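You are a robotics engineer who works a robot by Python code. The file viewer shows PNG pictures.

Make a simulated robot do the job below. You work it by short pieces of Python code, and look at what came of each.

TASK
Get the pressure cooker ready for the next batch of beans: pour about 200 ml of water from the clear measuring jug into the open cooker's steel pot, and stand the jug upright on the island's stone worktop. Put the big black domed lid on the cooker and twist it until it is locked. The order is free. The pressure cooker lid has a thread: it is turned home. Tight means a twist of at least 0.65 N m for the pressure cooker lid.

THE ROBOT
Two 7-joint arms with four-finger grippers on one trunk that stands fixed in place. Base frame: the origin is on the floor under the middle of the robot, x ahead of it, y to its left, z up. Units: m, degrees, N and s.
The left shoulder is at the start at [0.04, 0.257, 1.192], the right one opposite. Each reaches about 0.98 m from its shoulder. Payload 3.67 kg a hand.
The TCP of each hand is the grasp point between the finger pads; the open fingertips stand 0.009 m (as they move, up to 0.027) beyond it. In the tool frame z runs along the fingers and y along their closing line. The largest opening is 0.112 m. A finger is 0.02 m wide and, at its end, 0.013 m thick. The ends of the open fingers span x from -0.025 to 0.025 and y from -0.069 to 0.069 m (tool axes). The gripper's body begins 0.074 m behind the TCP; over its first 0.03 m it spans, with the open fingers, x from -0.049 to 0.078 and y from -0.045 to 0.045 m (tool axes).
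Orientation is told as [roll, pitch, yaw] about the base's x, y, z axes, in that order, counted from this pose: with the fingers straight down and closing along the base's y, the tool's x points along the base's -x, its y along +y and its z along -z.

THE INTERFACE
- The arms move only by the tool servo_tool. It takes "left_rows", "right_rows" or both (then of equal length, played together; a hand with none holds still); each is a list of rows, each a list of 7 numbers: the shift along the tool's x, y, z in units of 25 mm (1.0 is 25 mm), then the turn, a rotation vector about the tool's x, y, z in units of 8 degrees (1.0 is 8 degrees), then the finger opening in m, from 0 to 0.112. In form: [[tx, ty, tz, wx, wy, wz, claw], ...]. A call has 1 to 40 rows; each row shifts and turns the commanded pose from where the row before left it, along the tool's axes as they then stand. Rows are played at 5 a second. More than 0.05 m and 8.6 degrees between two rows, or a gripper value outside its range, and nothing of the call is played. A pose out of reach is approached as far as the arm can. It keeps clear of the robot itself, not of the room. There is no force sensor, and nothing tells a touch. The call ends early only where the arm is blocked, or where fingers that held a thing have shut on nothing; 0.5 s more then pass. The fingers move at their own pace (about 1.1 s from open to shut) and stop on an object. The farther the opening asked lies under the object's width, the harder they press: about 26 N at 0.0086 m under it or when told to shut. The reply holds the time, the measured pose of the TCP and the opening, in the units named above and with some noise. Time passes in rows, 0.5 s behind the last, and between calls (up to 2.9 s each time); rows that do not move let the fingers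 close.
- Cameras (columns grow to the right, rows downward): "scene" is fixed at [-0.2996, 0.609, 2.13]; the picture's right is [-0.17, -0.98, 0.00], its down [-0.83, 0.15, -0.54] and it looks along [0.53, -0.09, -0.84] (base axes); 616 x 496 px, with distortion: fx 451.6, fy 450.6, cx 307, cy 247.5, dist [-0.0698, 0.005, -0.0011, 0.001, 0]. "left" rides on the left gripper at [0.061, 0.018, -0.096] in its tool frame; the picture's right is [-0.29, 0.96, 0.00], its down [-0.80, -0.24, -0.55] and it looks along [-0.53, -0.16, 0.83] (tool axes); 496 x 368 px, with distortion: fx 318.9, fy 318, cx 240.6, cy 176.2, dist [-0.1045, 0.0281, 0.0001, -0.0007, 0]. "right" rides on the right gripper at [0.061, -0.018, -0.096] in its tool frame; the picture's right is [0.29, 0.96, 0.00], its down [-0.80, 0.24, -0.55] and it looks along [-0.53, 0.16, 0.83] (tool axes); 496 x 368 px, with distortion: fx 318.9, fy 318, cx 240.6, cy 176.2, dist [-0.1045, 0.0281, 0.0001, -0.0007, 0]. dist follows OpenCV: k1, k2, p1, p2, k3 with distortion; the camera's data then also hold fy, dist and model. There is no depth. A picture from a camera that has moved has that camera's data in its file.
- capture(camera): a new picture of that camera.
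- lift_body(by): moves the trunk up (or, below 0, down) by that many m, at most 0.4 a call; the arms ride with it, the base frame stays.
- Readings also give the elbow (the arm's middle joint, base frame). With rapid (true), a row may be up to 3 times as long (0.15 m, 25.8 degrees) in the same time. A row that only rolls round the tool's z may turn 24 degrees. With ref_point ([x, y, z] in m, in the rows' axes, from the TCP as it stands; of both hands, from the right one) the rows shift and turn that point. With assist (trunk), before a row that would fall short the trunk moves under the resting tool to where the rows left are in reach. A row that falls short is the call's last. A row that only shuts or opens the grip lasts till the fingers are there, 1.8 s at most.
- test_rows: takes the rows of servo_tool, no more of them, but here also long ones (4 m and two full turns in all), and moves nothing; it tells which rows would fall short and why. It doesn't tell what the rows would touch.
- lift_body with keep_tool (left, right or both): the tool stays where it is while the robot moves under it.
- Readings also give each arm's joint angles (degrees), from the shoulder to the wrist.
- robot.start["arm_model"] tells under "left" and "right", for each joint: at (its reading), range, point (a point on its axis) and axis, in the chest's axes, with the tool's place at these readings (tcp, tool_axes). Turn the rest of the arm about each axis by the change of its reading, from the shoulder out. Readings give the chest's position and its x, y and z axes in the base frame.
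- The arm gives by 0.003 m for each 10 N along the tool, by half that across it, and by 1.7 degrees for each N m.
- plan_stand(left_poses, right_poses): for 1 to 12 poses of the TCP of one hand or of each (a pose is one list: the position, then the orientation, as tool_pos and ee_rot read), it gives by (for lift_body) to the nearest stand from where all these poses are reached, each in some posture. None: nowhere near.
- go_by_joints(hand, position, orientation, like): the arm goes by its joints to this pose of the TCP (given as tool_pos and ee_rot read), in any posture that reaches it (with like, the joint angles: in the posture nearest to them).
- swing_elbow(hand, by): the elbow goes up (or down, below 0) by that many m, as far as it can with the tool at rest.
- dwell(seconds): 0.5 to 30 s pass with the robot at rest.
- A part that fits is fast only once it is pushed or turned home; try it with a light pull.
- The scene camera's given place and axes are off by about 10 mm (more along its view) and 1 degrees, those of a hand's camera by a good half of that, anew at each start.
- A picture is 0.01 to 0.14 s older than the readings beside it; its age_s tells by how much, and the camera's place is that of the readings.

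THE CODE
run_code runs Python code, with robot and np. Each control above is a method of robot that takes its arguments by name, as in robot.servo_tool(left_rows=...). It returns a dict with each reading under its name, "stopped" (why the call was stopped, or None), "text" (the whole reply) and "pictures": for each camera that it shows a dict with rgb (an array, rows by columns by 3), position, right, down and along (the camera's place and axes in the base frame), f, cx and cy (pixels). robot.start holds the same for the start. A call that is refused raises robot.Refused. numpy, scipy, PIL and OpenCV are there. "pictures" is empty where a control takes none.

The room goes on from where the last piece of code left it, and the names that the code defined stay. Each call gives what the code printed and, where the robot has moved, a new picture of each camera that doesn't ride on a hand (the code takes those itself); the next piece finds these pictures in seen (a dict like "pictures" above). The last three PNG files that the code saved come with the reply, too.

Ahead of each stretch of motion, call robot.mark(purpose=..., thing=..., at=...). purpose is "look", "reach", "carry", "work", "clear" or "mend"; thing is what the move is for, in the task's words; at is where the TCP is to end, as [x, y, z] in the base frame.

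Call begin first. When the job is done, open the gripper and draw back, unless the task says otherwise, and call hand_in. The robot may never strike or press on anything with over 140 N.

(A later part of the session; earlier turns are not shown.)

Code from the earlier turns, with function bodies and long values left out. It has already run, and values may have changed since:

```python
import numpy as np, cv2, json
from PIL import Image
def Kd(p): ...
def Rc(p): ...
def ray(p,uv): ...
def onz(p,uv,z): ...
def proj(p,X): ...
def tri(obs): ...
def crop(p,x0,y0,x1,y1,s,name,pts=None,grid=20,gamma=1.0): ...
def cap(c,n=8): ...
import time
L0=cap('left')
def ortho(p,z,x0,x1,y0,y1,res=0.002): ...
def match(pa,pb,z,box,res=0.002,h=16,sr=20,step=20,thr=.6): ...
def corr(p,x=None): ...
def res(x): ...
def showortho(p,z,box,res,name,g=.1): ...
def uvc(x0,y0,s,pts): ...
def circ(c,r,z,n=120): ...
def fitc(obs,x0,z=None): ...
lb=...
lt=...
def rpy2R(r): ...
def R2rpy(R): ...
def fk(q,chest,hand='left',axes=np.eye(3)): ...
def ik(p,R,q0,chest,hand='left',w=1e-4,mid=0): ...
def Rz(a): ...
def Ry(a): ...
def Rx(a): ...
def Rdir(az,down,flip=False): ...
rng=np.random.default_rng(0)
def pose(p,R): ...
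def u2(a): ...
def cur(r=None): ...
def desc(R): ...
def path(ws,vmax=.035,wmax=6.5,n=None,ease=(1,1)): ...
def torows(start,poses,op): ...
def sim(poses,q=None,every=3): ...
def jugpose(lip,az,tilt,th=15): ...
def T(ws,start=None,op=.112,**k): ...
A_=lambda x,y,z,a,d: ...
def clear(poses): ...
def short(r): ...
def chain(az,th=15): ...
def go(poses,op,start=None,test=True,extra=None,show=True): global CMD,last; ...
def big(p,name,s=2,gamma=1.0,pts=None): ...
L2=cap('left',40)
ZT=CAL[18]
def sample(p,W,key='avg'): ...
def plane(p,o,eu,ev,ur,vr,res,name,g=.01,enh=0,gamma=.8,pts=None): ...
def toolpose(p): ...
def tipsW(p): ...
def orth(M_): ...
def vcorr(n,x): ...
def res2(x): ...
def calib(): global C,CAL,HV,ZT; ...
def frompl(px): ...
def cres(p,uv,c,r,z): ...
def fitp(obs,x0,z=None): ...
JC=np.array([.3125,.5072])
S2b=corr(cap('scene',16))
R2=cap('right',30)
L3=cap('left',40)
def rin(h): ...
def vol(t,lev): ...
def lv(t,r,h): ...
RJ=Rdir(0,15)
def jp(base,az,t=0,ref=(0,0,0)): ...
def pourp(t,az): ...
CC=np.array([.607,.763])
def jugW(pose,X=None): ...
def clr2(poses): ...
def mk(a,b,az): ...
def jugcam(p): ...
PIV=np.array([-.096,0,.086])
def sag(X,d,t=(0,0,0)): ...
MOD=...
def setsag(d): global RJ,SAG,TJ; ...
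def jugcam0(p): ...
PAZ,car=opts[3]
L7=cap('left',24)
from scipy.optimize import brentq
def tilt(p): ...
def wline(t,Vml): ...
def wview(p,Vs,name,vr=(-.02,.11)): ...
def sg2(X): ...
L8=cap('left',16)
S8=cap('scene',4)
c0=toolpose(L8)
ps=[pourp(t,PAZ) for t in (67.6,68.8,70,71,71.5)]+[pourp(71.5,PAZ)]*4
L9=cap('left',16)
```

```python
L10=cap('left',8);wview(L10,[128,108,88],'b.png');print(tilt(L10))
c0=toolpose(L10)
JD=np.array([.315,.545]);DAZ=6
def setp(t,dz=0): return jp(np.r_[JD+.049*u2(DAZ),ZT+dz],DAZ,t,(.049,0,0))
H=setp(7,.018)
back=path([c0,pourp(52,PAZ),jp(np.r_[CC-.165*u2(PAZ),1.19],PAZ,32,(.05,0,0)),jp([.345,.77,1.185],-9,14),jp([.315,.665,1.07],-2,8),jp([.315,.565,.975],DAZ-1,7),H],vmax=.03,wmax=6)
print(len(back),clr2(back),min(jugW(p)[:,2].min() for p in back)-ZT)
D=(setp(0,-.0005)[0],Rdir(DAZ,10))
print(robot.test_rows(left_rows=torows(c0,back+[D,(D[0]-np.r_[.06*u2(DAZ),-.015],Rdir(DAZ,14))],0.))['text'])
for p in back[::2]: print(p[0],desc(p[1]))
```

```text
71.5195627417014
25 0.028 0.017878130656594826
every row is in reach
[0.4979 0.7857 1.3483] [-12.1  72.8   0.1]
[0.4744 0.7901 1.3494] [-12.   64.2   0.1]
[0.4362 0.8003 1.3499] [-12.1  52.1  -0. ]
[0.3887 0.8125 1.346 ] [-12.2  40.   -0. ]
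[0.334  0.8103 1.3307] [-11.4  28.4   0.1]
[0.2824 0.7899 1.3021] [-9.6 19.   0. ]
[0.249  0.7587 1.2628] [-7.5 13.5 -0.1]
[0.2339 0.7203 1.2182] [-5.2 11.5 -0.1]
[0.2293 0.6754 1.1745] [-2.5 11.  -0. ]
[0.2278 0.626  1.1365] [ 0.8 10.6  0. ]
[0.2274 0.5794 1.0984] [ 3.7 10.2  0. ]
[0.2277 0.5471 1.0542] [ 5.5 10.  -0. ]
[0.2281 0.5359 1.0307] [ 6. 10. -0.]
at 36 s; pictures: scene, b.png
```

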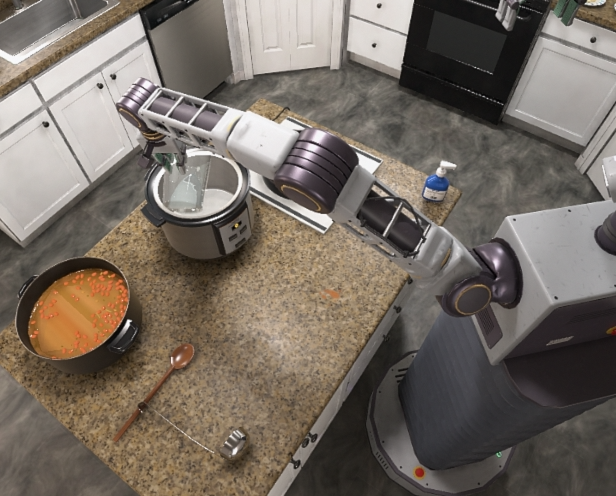

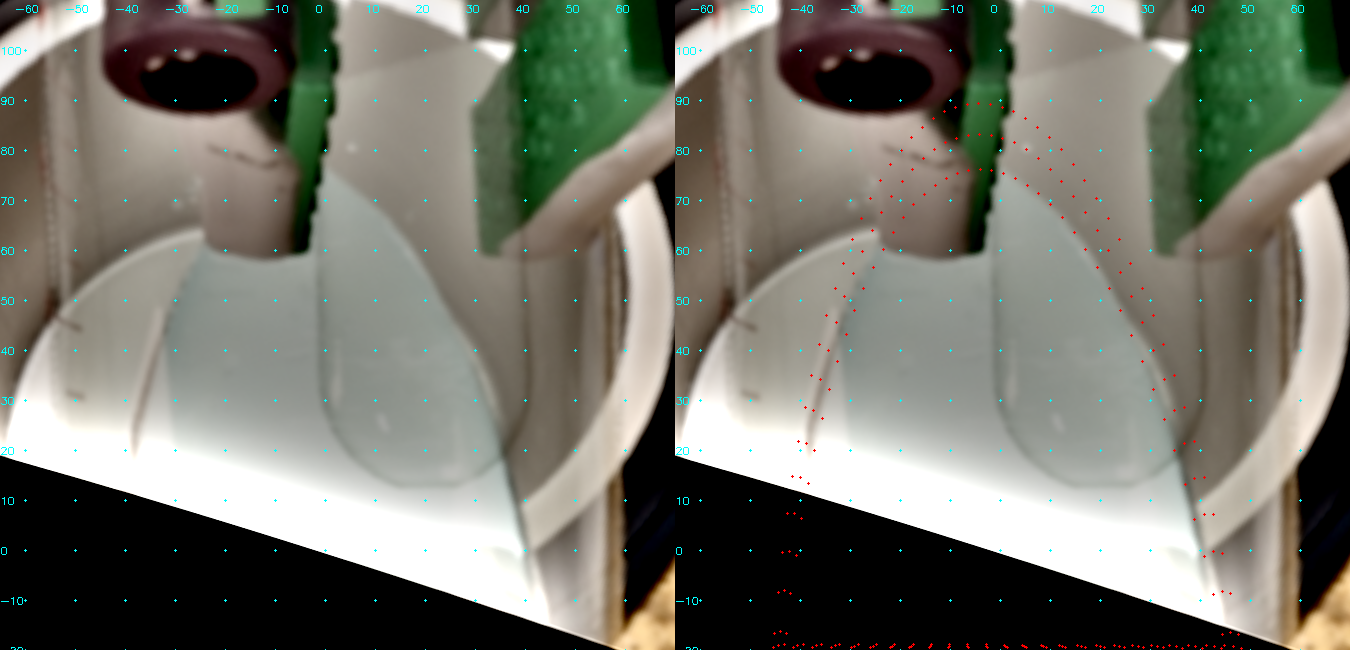

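```python
robot.mark(purpose='carry',thing='clear measuring jug',at=[float(v) for v in D[0]])
go(back,0.0,start=c0,test=False)
L11=cap('left',16);S11=cap('scene',6);R11=cap('right',8);big(L11,'a.png');print(tilt(L11))
ims=[plane(jugcam0(L11),[0,0,0],[0,-1,0],[0,0,1],(-.075,.075),(-.02,.21),.00025,None,enh=2,pts=x) for x in (None,np.r_[sag(MOD,12),sg2(wline(tilt(L11),108))])]
Image.fromarray(np.hstack(ims)).save('b.png')
crop(S11,130,125,270,270,7,'c.png');
```

```text
t 42.4 stop None pos [0.2278 0.5354 1.0296] [ 5.8 10.5  0.1] open 0.0212 err [-0.0003 -0.0005 -0.0011] [ 0.04  0.51 -0.21] q [62.5, 121.7, -141.6, 124.5, 79.0, 60.9, -16.7] chest [0.0019, 0.0034, 1.3907]
7.490379459078099
at 42 s; pictures: scene, a.png, b.png, c.png
```

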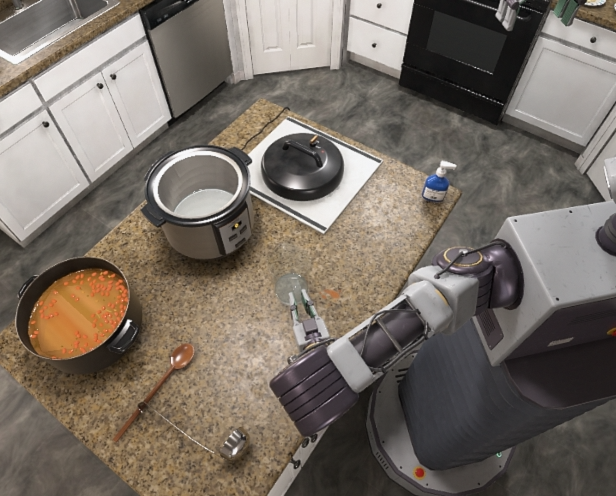

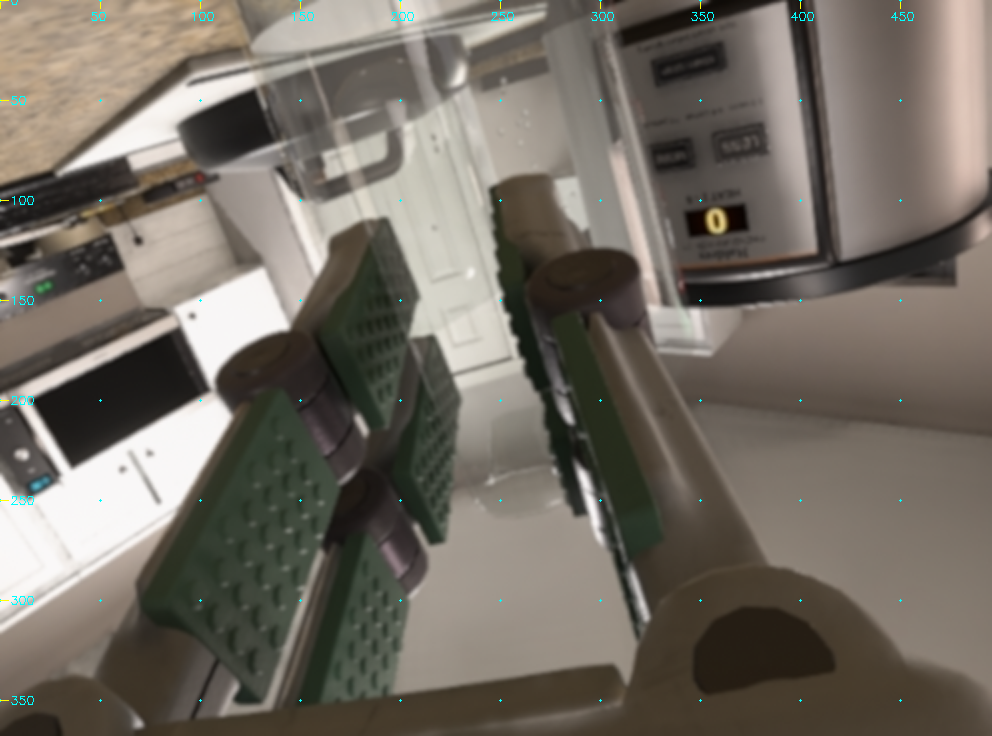

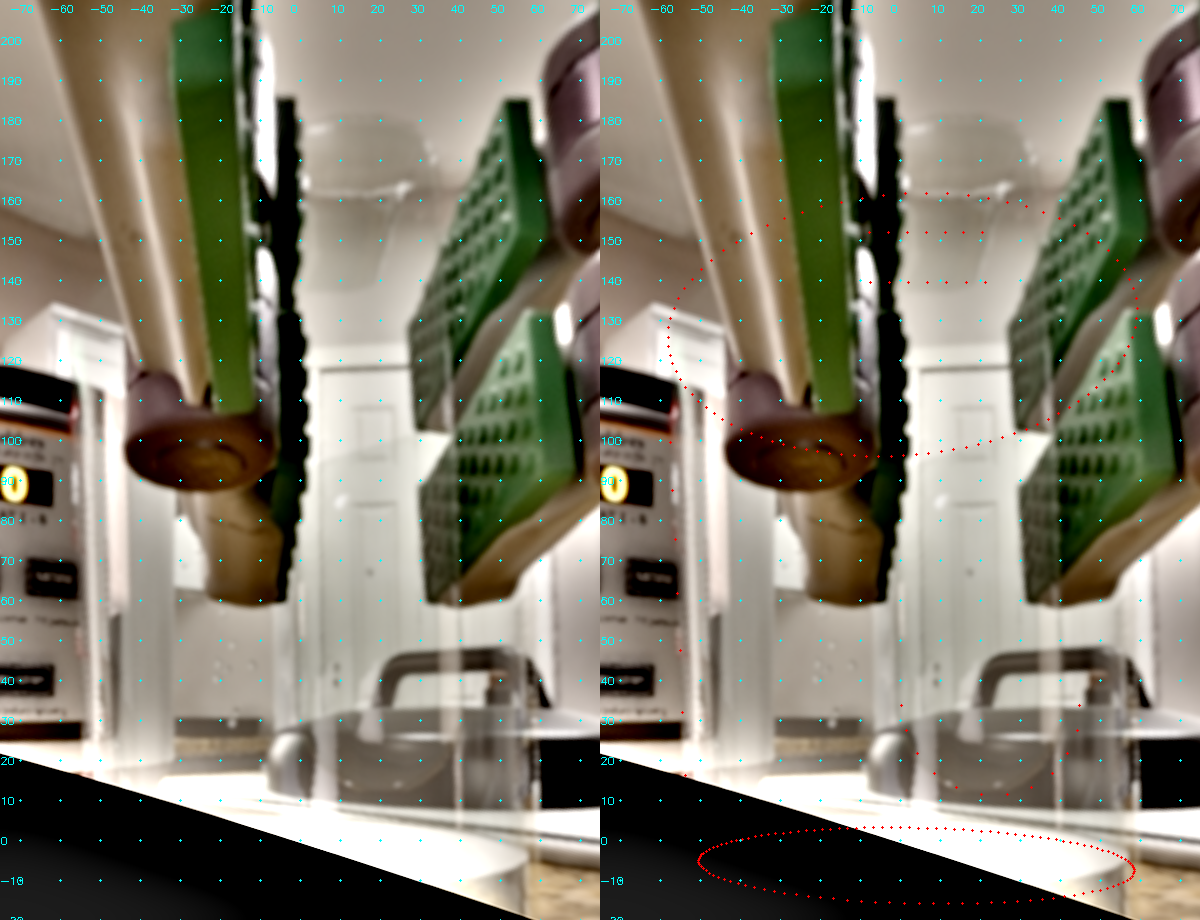

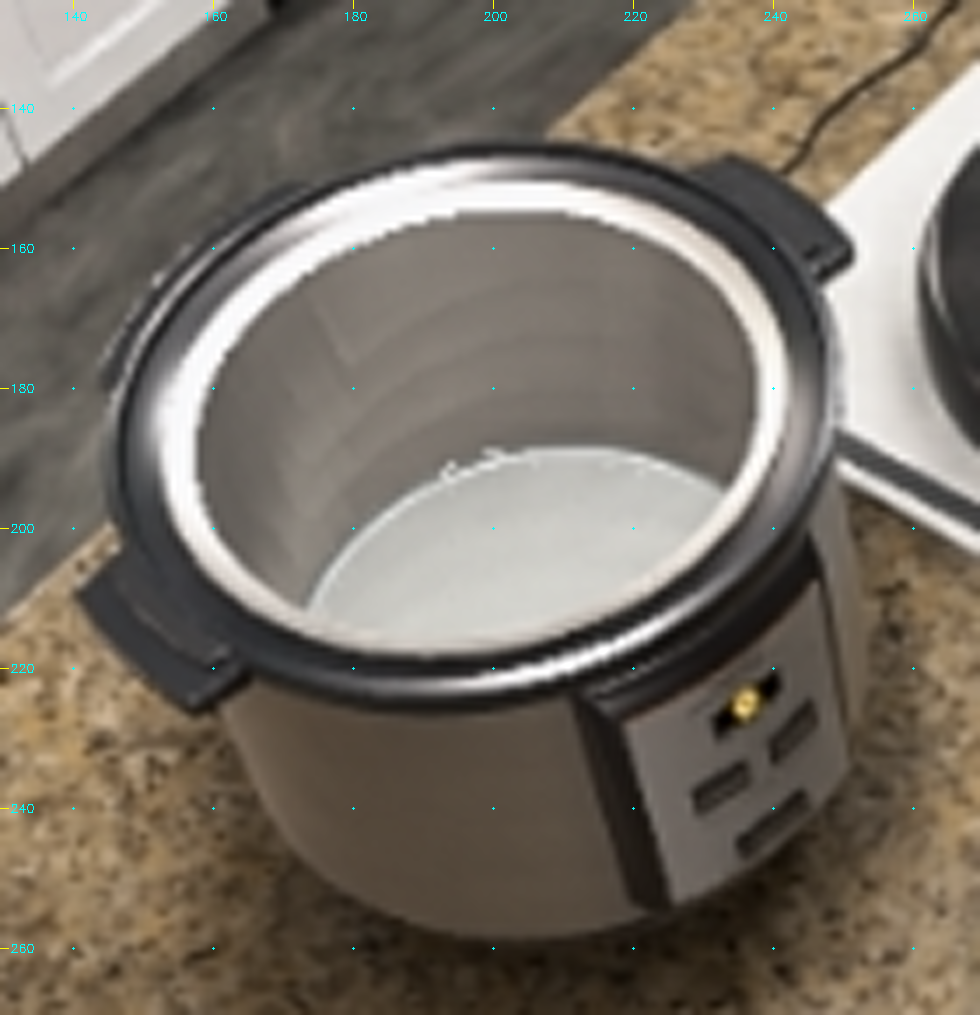

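```python
c0=toolpose(L11);Rh=Rdir(DAZ,10)
ps=[(setp(7,.012)[0],Rh),(setp(7,.005)[0],Rh),(setp(7,0)[0],Rh)]+[(setp(t,-.0003)[0],Rh) for t in (5.3,3.6,2,.8,0)]
go(ps,0.0,start=c0)
L12=cap('left',24);S12=cap('scene',6)
a,b=toolpose(L12);print(a,desc(b))
L=corr(L12)
ims=[plane(L,np.r_[JD,ZT],np.r_[u2(DAZ-90),0],[0,0,1],(-.075,.075),(-.02,.21),.00025,None,enh=0,pts=x) for x in (None,np.r_[circ(JD,.059,ZT+.145,60),circ(JD,.0473,ZT+.0035,60),circ(JD,.0484,ZT+.0185,60)])]
Image.fromarray(np.hstack(ims)).save('b.png')
```

```text
t 44.5 stop None pos [0.2158 0.5338 0.9964] [6.  8.7 0. ] open 0.0212 err [-0.0008 -0.0009  0.0014] [ 0.18 -1.29 -0.  ] q [50.9, 106.1, -140.2, 118.5, 87.3, 78.2, -18.7] chest [0.0018, 0.003, 1.3906]
[0.2159 0.5347 0.9972] [ 6.   8.8 -0.1]
at 44 s; pictures: scene, b.png
```

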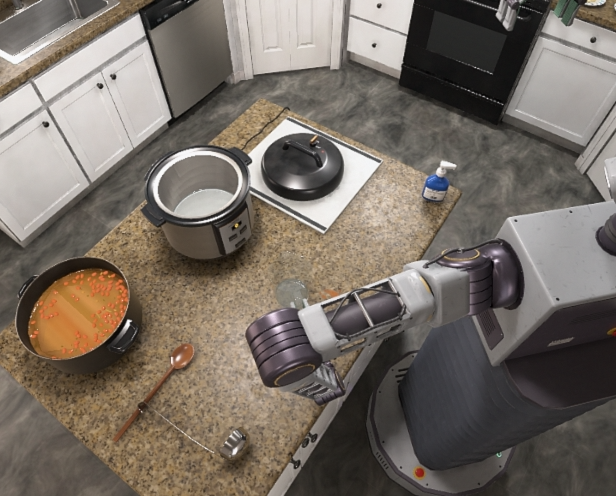

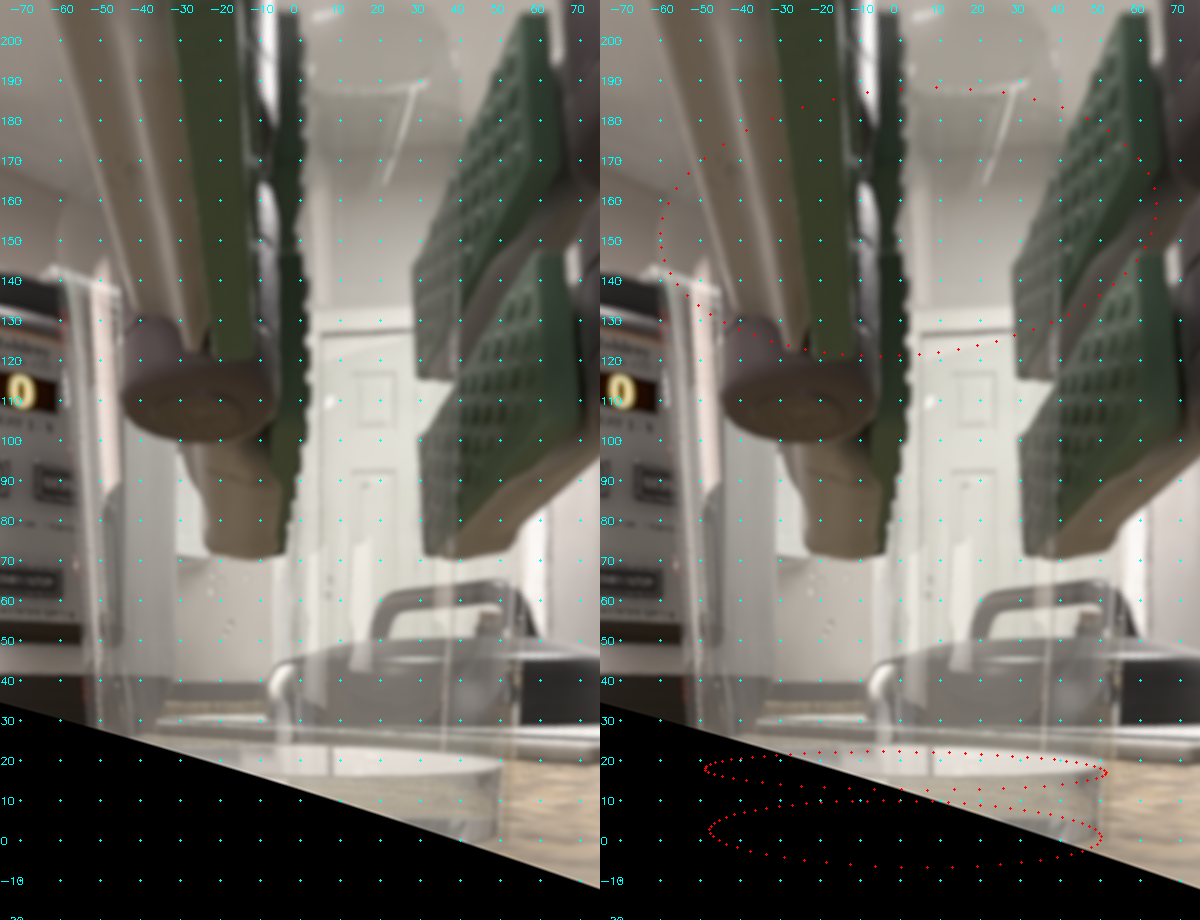

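```python
c0=toolpose(L12)
Bk=(c0[0]-np.r_[.042*u2(DAZ),-.012],Rdir(DAZ,14))
robot.mark(purpose='clear',thing='clear measuring jug',at=[float(v) for v in Bk[0]])
ps=[c0,c0]+path([c0,Bk],n=4)
go(ps,[.027,.045,.055,.06,.06,.06],start=c0)
L13=cap('left',32);S13=cap('scene',8);R13=cap('right',12)
a,b=toolpose(L13);print(a,desc(b))
L=corr(L13);print(L['position'])
ims=[plane(L,np.r_[JD,ZT],np.r_[u2(DAZ-90),0],[0,0,1],(-.065,.065),(-.02,.08),.0002,None,enh=0,pts=x) for x in (None,np.r_[circ(JD,.059,ZT+.145,60),circ(JD,.0473,ZT+.0035,60),circ(JD,.0484,ZT+.0185,60)])]
Image.fromarray(np.hstack(ims)).save('b.png');big(L13,'a.png')
```

```text
t 46.7 stop None pos [0.1751 0.5308 1.0068] [ 6.2 14.8  0.3] open 0.0599 err [ 0.0009  0.0004 -0.0024] [0.25 0.83 0.16] q [34.8, 109.4, -130.9, 123.1, 87.0, 78.2, -18.4] chest [0.002, 0.0033, 1.3904]
[0.1737 0.5295 1.0084] [ 6.1 14.8  0.1]
[0.0614 0.5399 0.9701]
at 47 s; pictures: scene, b.png, a.png
```

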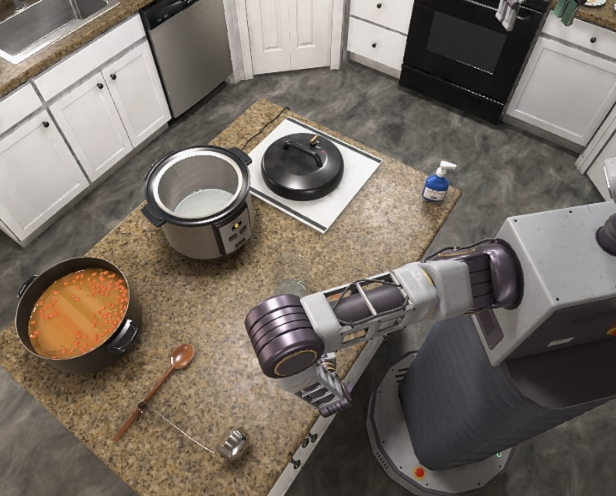

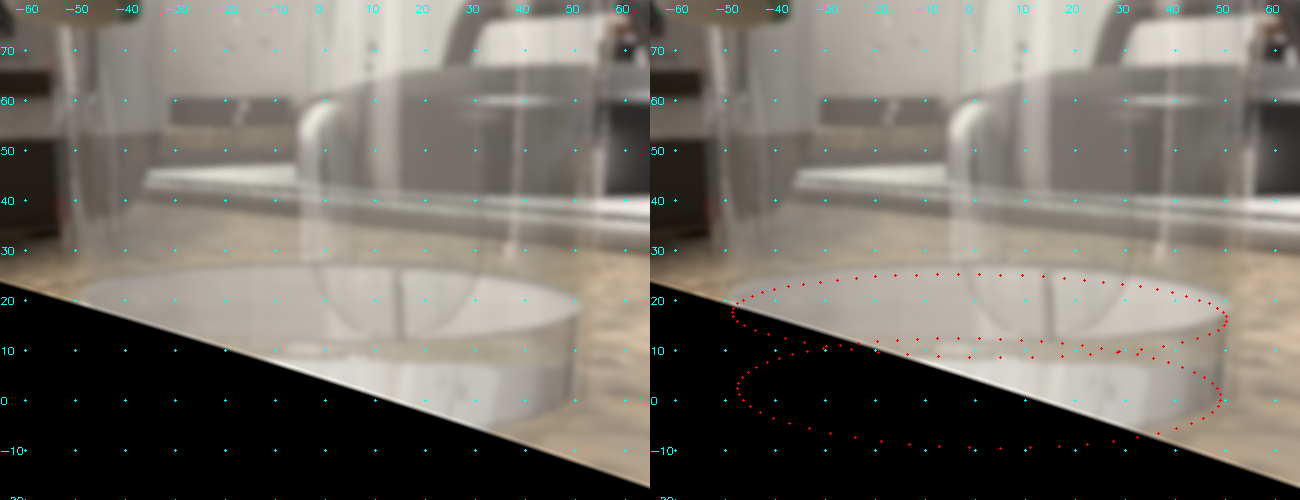

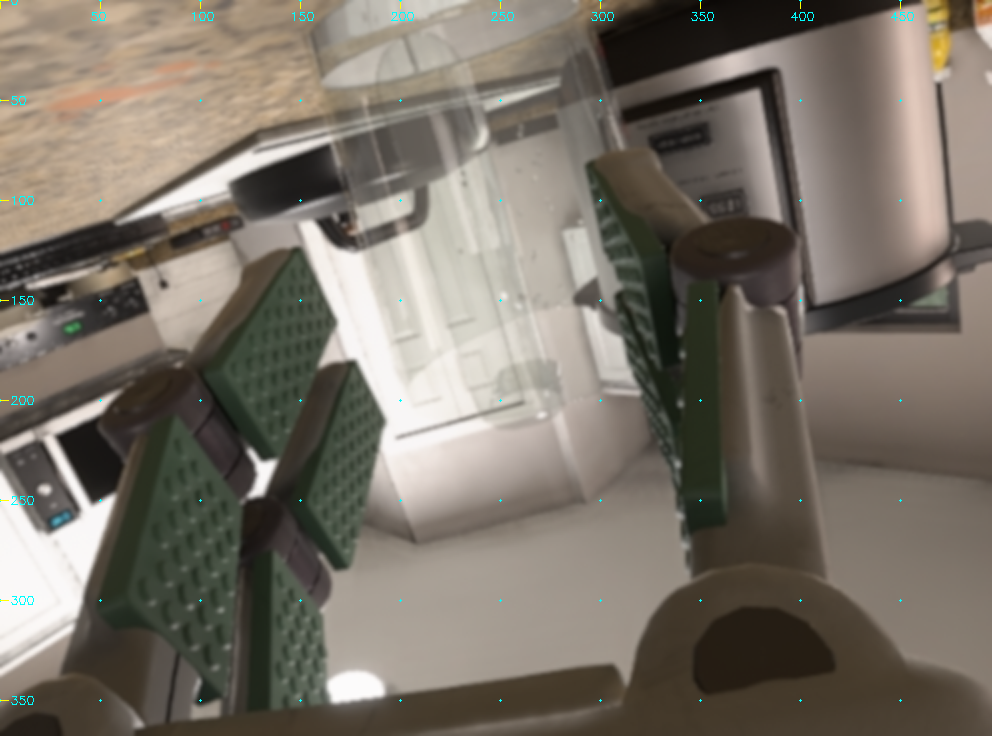

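```python
ims=[]
for p,c,a in ((L3,JC,10.2),(L13,JD,DAZ)):
    L=corr(p);print(L['position']-np.r_[c,ZT])
    im=plane(L,np.r_[c,ZT],np.r_[u2(a-90),0],[0,0,1],(-.015,.06),(-.015,.06),.00011,None,enh=0,gamma=1.3,g=.005);ims.append(im)
Image.fromarray(np.hstack(ims)).save('b.png')
ims=[]
for p,c,h in ((R2,JC,.0446),(R13,JD,.0195)):
    R=corr(p);u=proj(R,np.r_[c,.93]).astype(int)
    ims.append(crop(p,405,0,480,60,9,None,pts=proj(R,np.r_[circ(c,.0473,ZT+.0035,40),circ(c,rin(h),ZT+h,40)])))
Image.fromarray(np.hstack(ims)).save('a.png')
```

```text
[-0.263  -0.0257  0.0606]
[-0.2536 -0.0051  0.0602]
at 47 s; pictures: b.png, a.png
```

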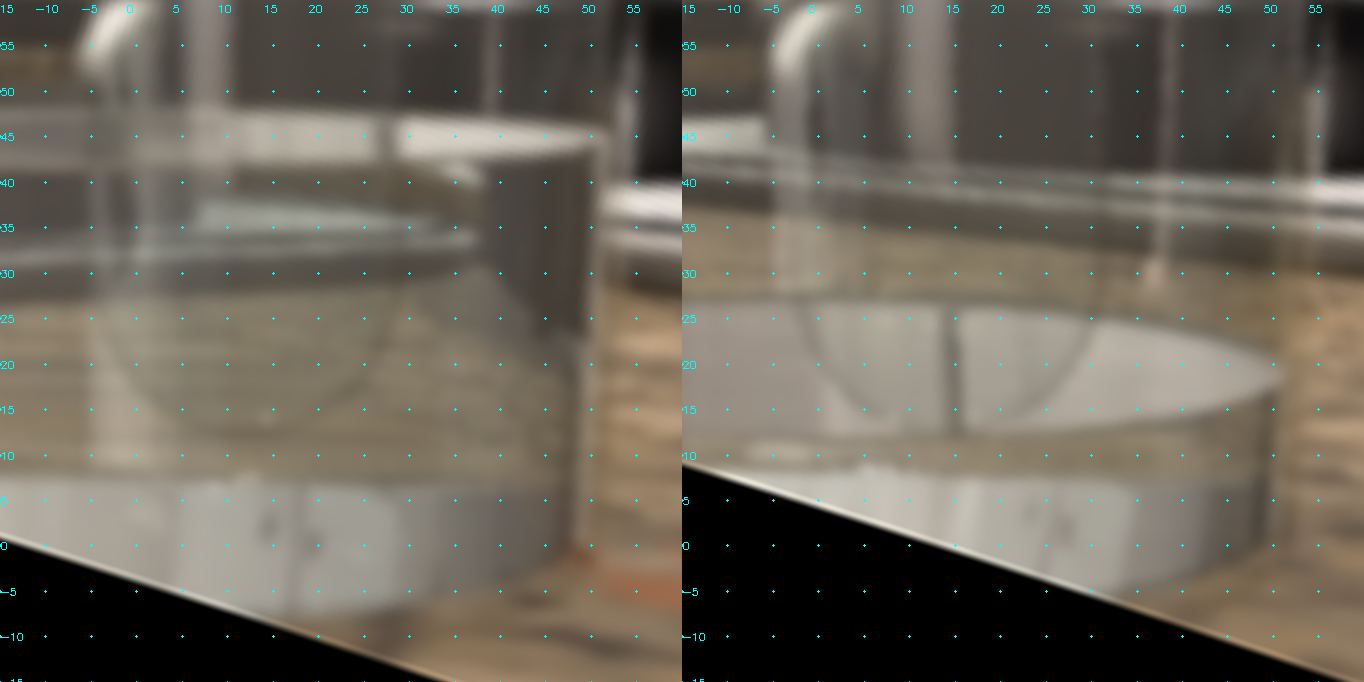

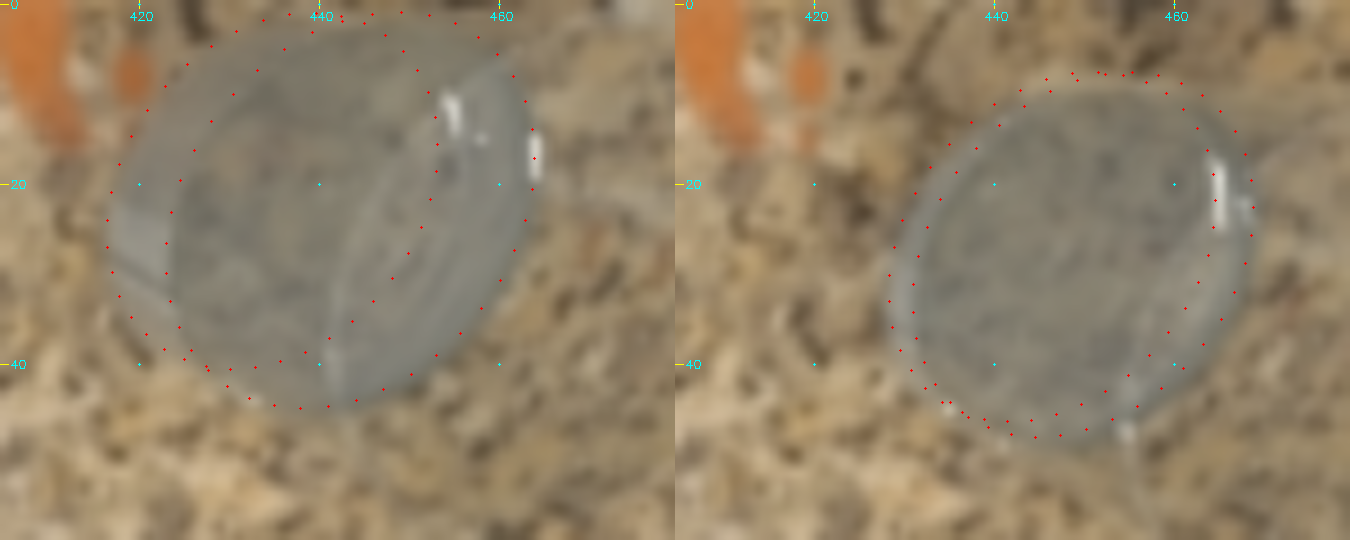

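```python
JD=JD+[.002,0]
from scipy.ndimage import map_coordinates, gaussian_filter1d
def edges(p,c,r,z,angs,sign,w=.008):
    g=p['avg'].mean(2);out=[]
    rs=np.linspace(r-w,r+w,81)
    for a in angs:
        X=np.c_[c+rs[:,None]*u2(a),np.full(81,z)];uv=proj(p,X)
        if uv.min()<1 or uv[:,0].max()>g.shape[1]-2 or uv[:,1].max()>g.shape[0]-2: continue
        d=sign*gaussian_filter1d(map_coordinates(g,uv.T[::-1],order=1),3,order=1);i=d.argmax()
        if 3<i<77: out.append(uv[i])
    return np.array(out)
obs=[(corr(S2b),edges(corr(S2b),CC,.1155,1.14,range(-100,120,6),1)),
     (corr(L8),edges(corr(L8),CC,.1155,1.14,list(range(35,110,4))+list(range(-26,-10,3))+list(range(-100,-65,4)),1)),
     (corr(L9),edges(corr(L9),CC,.1155,1.14,list(range(35,120,4))+list(range(-26,-10,3))+list(range(-100,-65,4)),1))]
x,f=fitp(obs,[.607,.763,.115,1.14]);print('pot inner',x,np.abs(f).mean());PIN=x
ims=[plane(corr(p),np.r_[x[:2],x[3]],[0,-1,0],[1,0,0],(-.2,.2),(-.2,.2),.0006,None,g=.05,pts=np.r_[circ(x,x[2],x[3]),circ(x,.145,x[3])]) for p in (S2b,L9)]
Image.fromarray(np.hstack(ims)).save('a.png')
LC=np.array([.802,.424])
S,Lz,R=C['S2'],C['L0'],C['R0']
lb=[(p,o[1]) for p,o in zip((S,Lz,R),lb)];lt=[(p,o[1]) for p,o in zip((S,Lz,R),lt)]
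print('lid bottom',fitp(lb,[.8,.42,.14,.92])[0],'shoulder',fitp(lt,[.8,.42,.14,.96])[0])
print('foot1',tri([(S,uvc(250,120,10,(700,452))),(Lz,uvc(215,120,7,(337,500))),(R,uvc(275,155,7,(457,372)))]))
print('foot2',tri([(S,uvc(250,120,10,(354,280))),(Lz,uvc(215,120,7,(708,668)))]))
print('vent',tri([(S,uvc(250,120,10,(640,190))),(Lz,uvc(215,120,7,(422,782))),(R,uvc(275,155,7,(352,645)))]))
ims=[plane(corr(p),np.r_[LC,ZT],np.r_[u2(45),0],[0,0,1],(-.25,.25),(-.01,.15),.0005,None,g=.02) for p in (L2,L3,L13)]
Image.fromarray(np.vstack(ims)).save('b.png')
ims=[plane(corr(p),np.r_[LC,1.02],np.r_[u2(-45),0],np.r_[u2(45),0],(-.08,.09),(-.12,.12),.0004,None,g=.02,gamma=.6) for p in (S2b,L0,R13)]
Image.fromarray(np.hstack(ims)).save('c.png')
```

```text
pot inner [0.6088 0.7643 0.1169 1.1379] 0.8932692307692307
lid bottom [0.806  0.4232 0.1473 0.9223] shoulder [0.8079 0.4235 0.1396 0.9662]
foot1 (array([0.7548, 0.371 , 0.9839]), [array([0.1, 0.4]), array([-0.2,  0. ]), array([0. , 0.6])])
foot2 (array([0.8566, 0.4746, 0.9884]), [array([0., 0.]), array([0., 0.])])
vent (array([0.8562, 0.3726, 1.0131]), [array([-0.1,  0. ]), array([-0.1,  0.1]), array([ 0., -0.])])
at 47 s; pictures: a.png, b.png, c.png
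```

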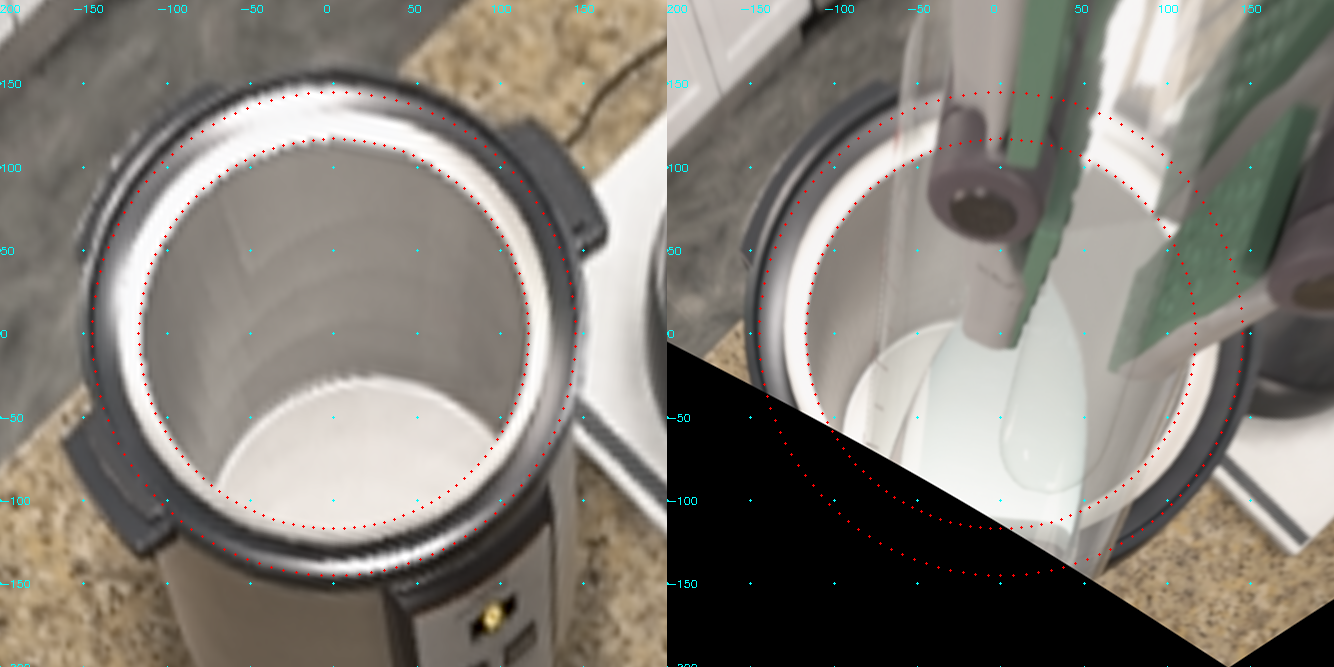

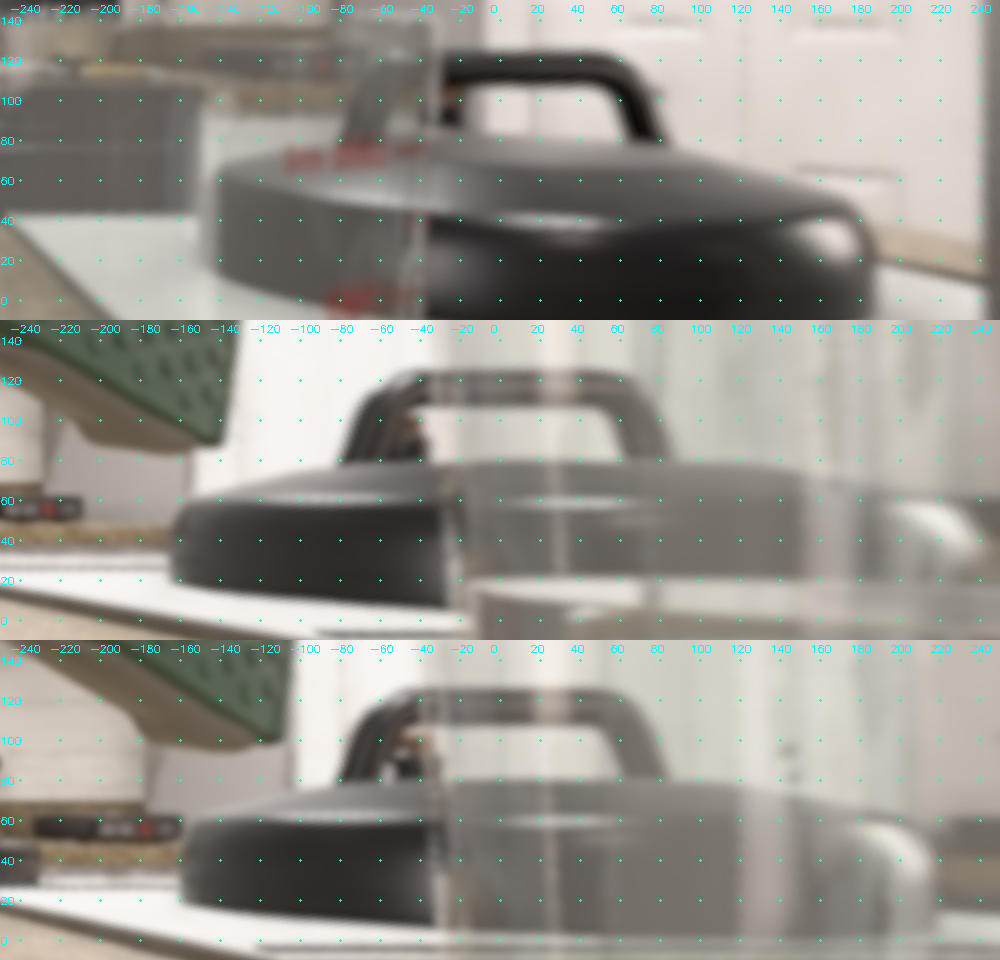

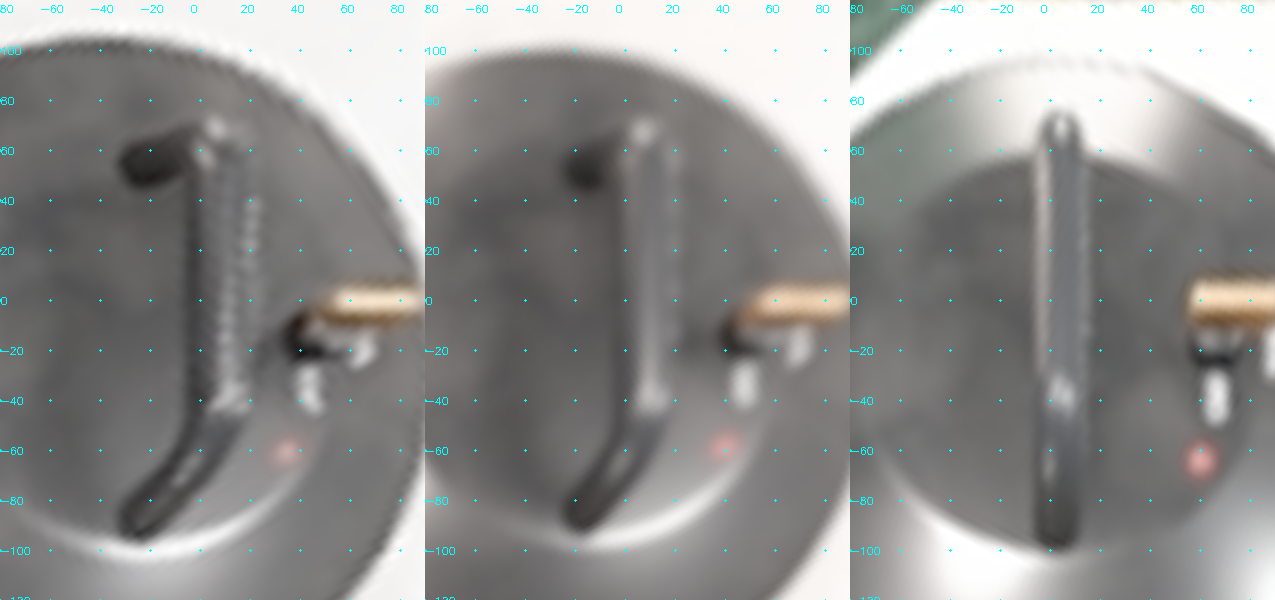

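```python
CC=np.array([.609,.764]);LC=np.array([.806,.423])
def fit2(obs,x):
    x,f=fitp(obs,x);o2=[];k=0
    for p,uv in obs:
        m=np.abs(f[k:k+len(uv)])<1.0;k+=len(uv);o2.append((p,uv[m]))
    x,f=fitp([o for o in o2 if len(o[1])],x);return x,np.abs(f).mean(),[len(o[1]) for o in o2]
aL=list(range(45,110,4))+list(range(-26,-10,3))+list(range(-135,-70,4))
obs=[(corr(S2b),edges(corr(S2b),CC,.129,1.14,range(60,320,6),-1,.006))]+[(corr(p),edges(corr(p),CC,.129,1.14,aL,-1,.006)) for p in (L8,L9)]
print('flange outer',fit2(obs,[.609,.764,.129,1.14]))
obs=[(corr(S2b),edges(corr(S2b),CC,.152,1.14,list(range(-40,20,5))+list(range(80,110,5))+list(range(-100,-75,5)),1,.007))]+[(corr(p),edges(corr(p),CC,.152,1.14,list(range(80,110,3))+list(range(-26,-10,3))+list(range(-135,-110,3))+list(range(-100,-80,3)),1,.006)) for p in (L8,L9)]
print('ring outer',fit2(obs,[.609,.764,.152,1.14]))
ims=[]
for p in (L2,L3,L11):
    L=corr(p);d=CC-L['position'][:2];a3=np.degrees(np.arctan2(d[1],d[0]));print(a3,np.hypot(*d),L['position'][2]-ZT)
    ims.append(plane(L,np.r_[CC,ZT],np.r_[u2(a3-90),0],[0,0,1],(-.2,.2),(.19,.31),.00033,None,g=.02,pts=np.r_[circ(CC,.15,1.143)]))
Image.fromarray(np.vstack(ims)).save('a.png')
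ims=[plane(corr(p),np.r_[CC,1.14],[0,-1,0],[1,0,0],ur,(-.1,.16),.0003,None,g=.02,gamma=.6) for p,ur in ((L9,(-.18,-.04)),(L8,(.05,.18)))]
Image.fromarray(np.hstack(ims)).save('b.png')
```

```text
flange outer (array([0.6115, 0.7643, 0.1296, 1.1401]), np.float64(0.22699999999999998), [43, 28, 29])
ring outer (array([0.6063, 0.7662, 0.1488, 1.1483]), np.float64(0.27173913043478265), [15, 15, 16])
10.447110402776133 0.5607683618255296 0.14851101332894634
26.78932429221367 0.6267901503670352 0.06063867398322875
23.960854629378833 0.5353977253272582 0.07351854082246345
at 47 s; pictures: a.png, b.png
```

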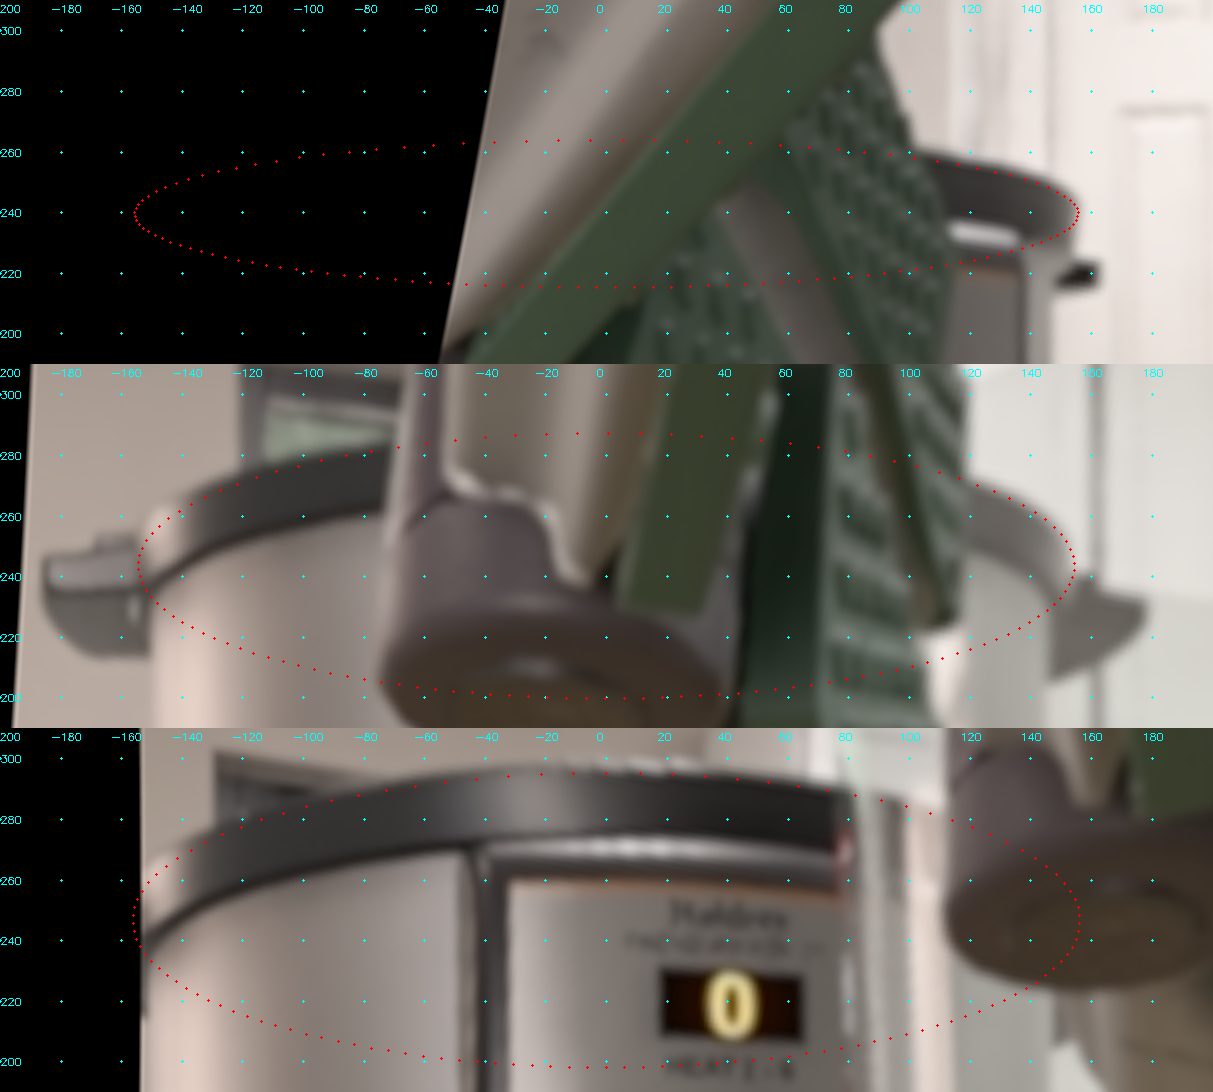

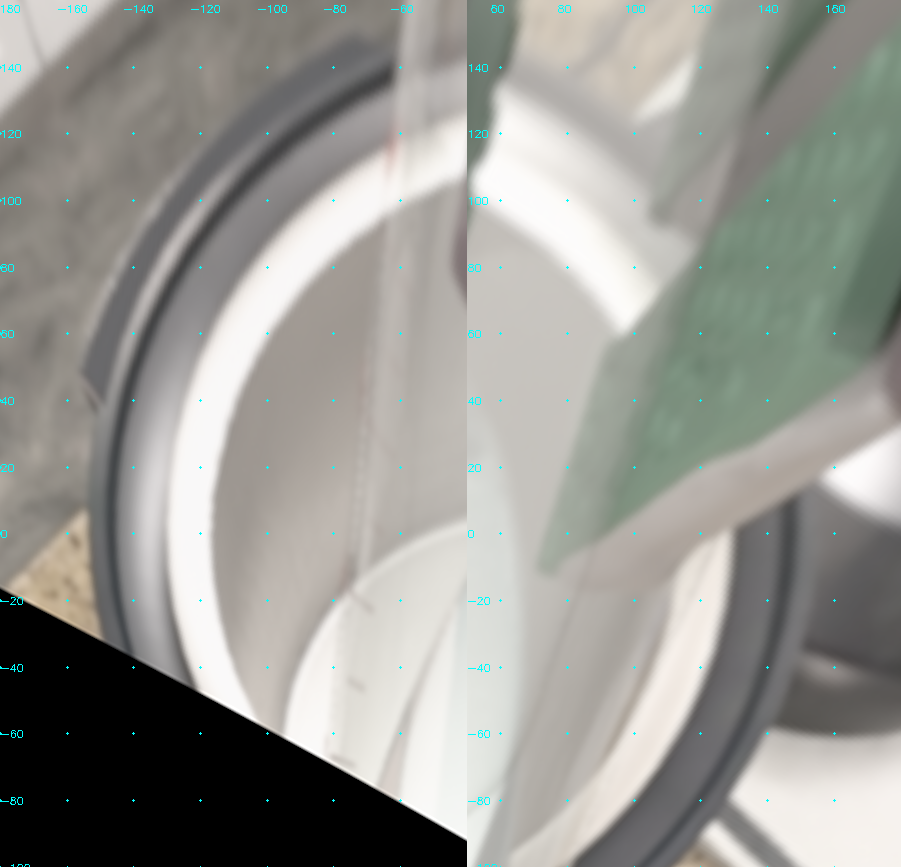

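```python
CC=np.array([.610,.765]);LAZ=44.8;DN=58
HP2=np.array([[x,y,z] for x in(-.025,.025) for y in(-.043,.043) for z in(.026,-.03)]+[[x,y,z] for x in(-.05,.09) for y in(-.05,.05) for z in(-.074,-.14)]+[[0,0,-.22],[.06,0,-.22]])
def clear3(poses):
    m=[9,9]
    for p,R_ in poses:
        X=p+HP2@R_.T
        d=lambda c,r,zt:np.hypot(np.maximum(0,np.linalg.norm(X[:,:2]-c,axis=1)-r),np.maximum(0,X[:,2]-zt)).min()
        m[0]=min(m[0],d(JD,.065,1.056),d(JD-.088*u2(DAZ),.016,1.05));m[1]=min(m[1],d(CC,.19,1.15))
    return np.round(m,3)
c0=toolpose(L13)
def lidchain(fl,a0=108,a1=-25):
    return [(np.r_[LC,1.033],Rdir(LAZ,DN,fl)),(np.r_[LC,1.29],Rdir(LAZ,DN,fl)),(np.r_[.70,.60,1.30],Rdir(75,DN,fl)),(np.r_[CC,1.28],Rdir(a0,DN,fl))]+[(np.r_[CC,1.255],Rdir(a,DN,fl)) for a in (a0,40,a1)]
def PRE(fl): return (np.r_[LC-.04*u2(LAZ),1.033+.07],Rdir(LAZ,DN,fl))
t=time.time();n=0;good=[];from collections import Counter;why=Counter()
while time.time()-t<150:
    fl=rng.random()<.35
    a=[rng.uniform(.16,.24),rng.uniform(.56,.68),rng.uniform(1.08,1.15),rng.uniform(-15,20),rng.uniform(20,40)]
    b=[rng.uniform(.36,.52),rng.uniform(.48,.64),rng.uniform(1.12,1.26),rng.uniform(-10,35),rng.uniform(35,65)]
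    B=A_(*b)
    if fl: B=(B[0],B[1]@Rz(rng.uniform(30,100)))
    ps=path([c0,A_(*a),B,PRE(fl)],vmax=.04,wmax=7.5)
    if len(ps)>33 or clear3(ps[1:]).min()<.022: continue
    r=robot.test_rows(left_rows=torows(c0,ps+lidchain(fl),.05))['text'];n+=1
    if 'short' not in r: good.append((fl,a,b,ps));print(fl,len(ps),np.round(a,2),np.round(b,2),clear3(ps))
    else:
        k=int(r[r.find('(row')+5:].split(':')[0]);why[(fl,max(0,k-len(ps)),r[r.find('(row'):].split(':')[1][:22])]+=1
print(n,len(good),why.most_common(14))
```

```text
False 23 [  0.16   0.59   1.13 -13.21  33.01] [ 0.38  0.55  1.15 -3.66 44.73] [0.029 0.034]
False 22 [  0.2    0.59   1.13 -13.23  23.18] [ 0.49  0.52  1.13 -9.1  47.49] [0.024 0.03 ]
False 22 [  0.2    0.58   1.14 -14.02  23.24] [ 0.49  0.49  1.14  4.81 55.55] [0.026 0.056]
False 22 [  0.19   0.58   1.11 -12.51  20.91] [ 0.44  0.58  1.21 22.97 51.02] [0.023 0.031]
False 24 [  0.16   0.6    1.09 -10.92  32.76] [ 0.49  0.56  1.23  8.91 39.69] [0.025 0.035]
False 22 [ 0.16  0.59  1.1  -7.23 22.78] [ 0.44  0.52  1.16  1.05 50.1 ] [0.025 0.051]
False 23 [  0.2    0.57   1.11 -13.39  24.31] [ 0.45  0.58  1.24 24.17 39.56] [0.026 0.038]
False 21 [  0.21   0.56   1.11 -13.87  28.41] [ 0.37  0.51  1.12 -9.84 44.75] [0.026 0.073]
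False 23 [ 0.19  0.59  1.15 -9.88 23.29] [ 0.44  0.55  1.2  -3.35 42.53] [0.025 0.031]
False 23 [  0.17   0.59   1.1  -12.07  38.53] [ 0.41  0.51  1.14 16.08 55.17] [0.027 0.058]
348 10 [((False, 0, ' joint 2 at its end (1'), 174), ((True, 0, ' joint 2 at its end (1'), 84), ((False, 0, ' joint 2, 4 at its end'), 34), ((False, 0, ' joint 2, 5 at its end'), 12), ((False, 0, ' joint 2, 7 at its end'), 8), ((False, 0, ' joint 4 at its end (1'), 7), ((True, 0, ' joint 2, 4 at its end'), 5), ((True, 0, ' joint 4 at its end (1'), 4), ((True, 0, ' joint 1, 2 at its end'), 4), ((False, 0, ' joint 1, 2 at its end'), 3), ((True, 7, ' joint 7 at its end (1'), 2), ((False, 0, ' joint 2, 4, 5 at its '), 1)]
at 47 s; pictures: scene
```

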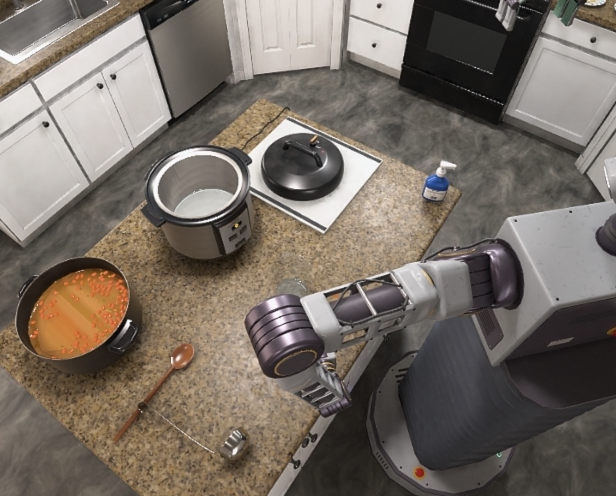

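```python
opts=[]
for a,b in [([.17,.58,1.115,-12,27],[.44,.52,1.17,5,50]),([.165,.585,1.12,-12,27],[.43,.52,1.17,2,48]),([.17,.575,1.12,-14,28],[.42,.515,1.17,-3,48]),([.16,.59,1.12,-12,30],[.42,.52,1.17,5,50]),([.16,.59,1.10,-8,23],[.44,.52,1.165,1,50])]:
    ws=[c0,A_(*a),A_(*b),PRE(0)]
    ps=path(ws,vmax=.04,wmax=7.5)
    r=robot.test_rows(left_rows=torows(c0,ps+lidchain(0,112,-28),.05))['text'];opts.append(ps)
    print(a,b,len(ps),clear3(path(ws,n=100)),r[:170])
for p in opts[1][::2]: print(p[0],desc(p[1]),clear3([p]))
```

```text
[0.17, 0.58, 1.115, -12, 27] [0.44, 0.52, 1.17, 5, 50] 22 [0.028 0.043] left hand would fall short: row 21, 22, 23, 24 (row 21: joint 1, 2 at its end (1 is at the shoulder); short by 0.016 m and 2.0 degrees; another posture of the arm reaches
[0.165, 0.585, 1.12, -12, 27] [0.43, 0.52, 1.17, 2, 48] 22 [0.028 0.047] left hand would fall short: row 8, 21, 22, 23, 24 (row 8: joint 2 at its end (1 is at the shoulder); short by 0.035 m and 3.0 degrees; another posture of the arm reaches 
[0.17, 0.575, 1.12, -14, 28] [0.42, 0.515, 1.17, -3, 48] 22 [0.029 0.054] left hand would fall short: row 21, 22, 23, 24 (row 21: joint 1, 2 at its end (1 is at the shoulder); short by 0.015 m and 2.0 degrees; another posture of the arm reaches
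[0.16, 0.59, 1.12, -12, 30] [0.42, 0.52, 1.17, 5, 50] 23 [0.027 0.05 ] left hand would fall short: row 7, 8, 9, 10, 11, 12 (row 7: joint 2 at its end (1 is at the shoulder); short by 0.003 m and 0.0 degrees; another posture of the arm reache
[0.16, 0.59, 1.1, -8, 23] [0.44, 0.52, 1.165, 1, 50] 22 [0.026 0.045] every row is in reach
[0.171  0.5359 1.0198] [ 4.4 15.9  0.2] [0.031 0.26 ]
[0.1607 0.5653 1.0748] [-4.5 21.5  0.5] [0.043 0.252]
[0.1738 0.5889 1.1347] [-14.   29.2  -0.3] [0.065 0.227]
[0.2315 0.5837 1.166 ] [-15.   36.3  -1.3] [0.079 0.176]
[0.3179 0.559  1.1754] [-9.3 42.5 -1.2] [0.083 0.115]
[0.4142 0.5257 1.1714] [ 0.3 47.3 -0.2] [0.086 0.066]
[0.5036 0.4936 1.1616] [10.2 50.7  0.6] [0.106 0.047]
[0.5829 0.4651 1.1489] [19.3 52.9  0.5] [0.134 0.058]
[0.6548 0.4391 1.1339] [27.8 54.7 -0.1] [0.196 0.087]
[0.722  0.4149 1.1176] [36.5 56.4 -0.6] [0.269 0.126]
[0.7684 0.3982 1.1054] [43.3 57.7 -0.2] [0.325 0.158]
at 47 s; pictures: scene
```

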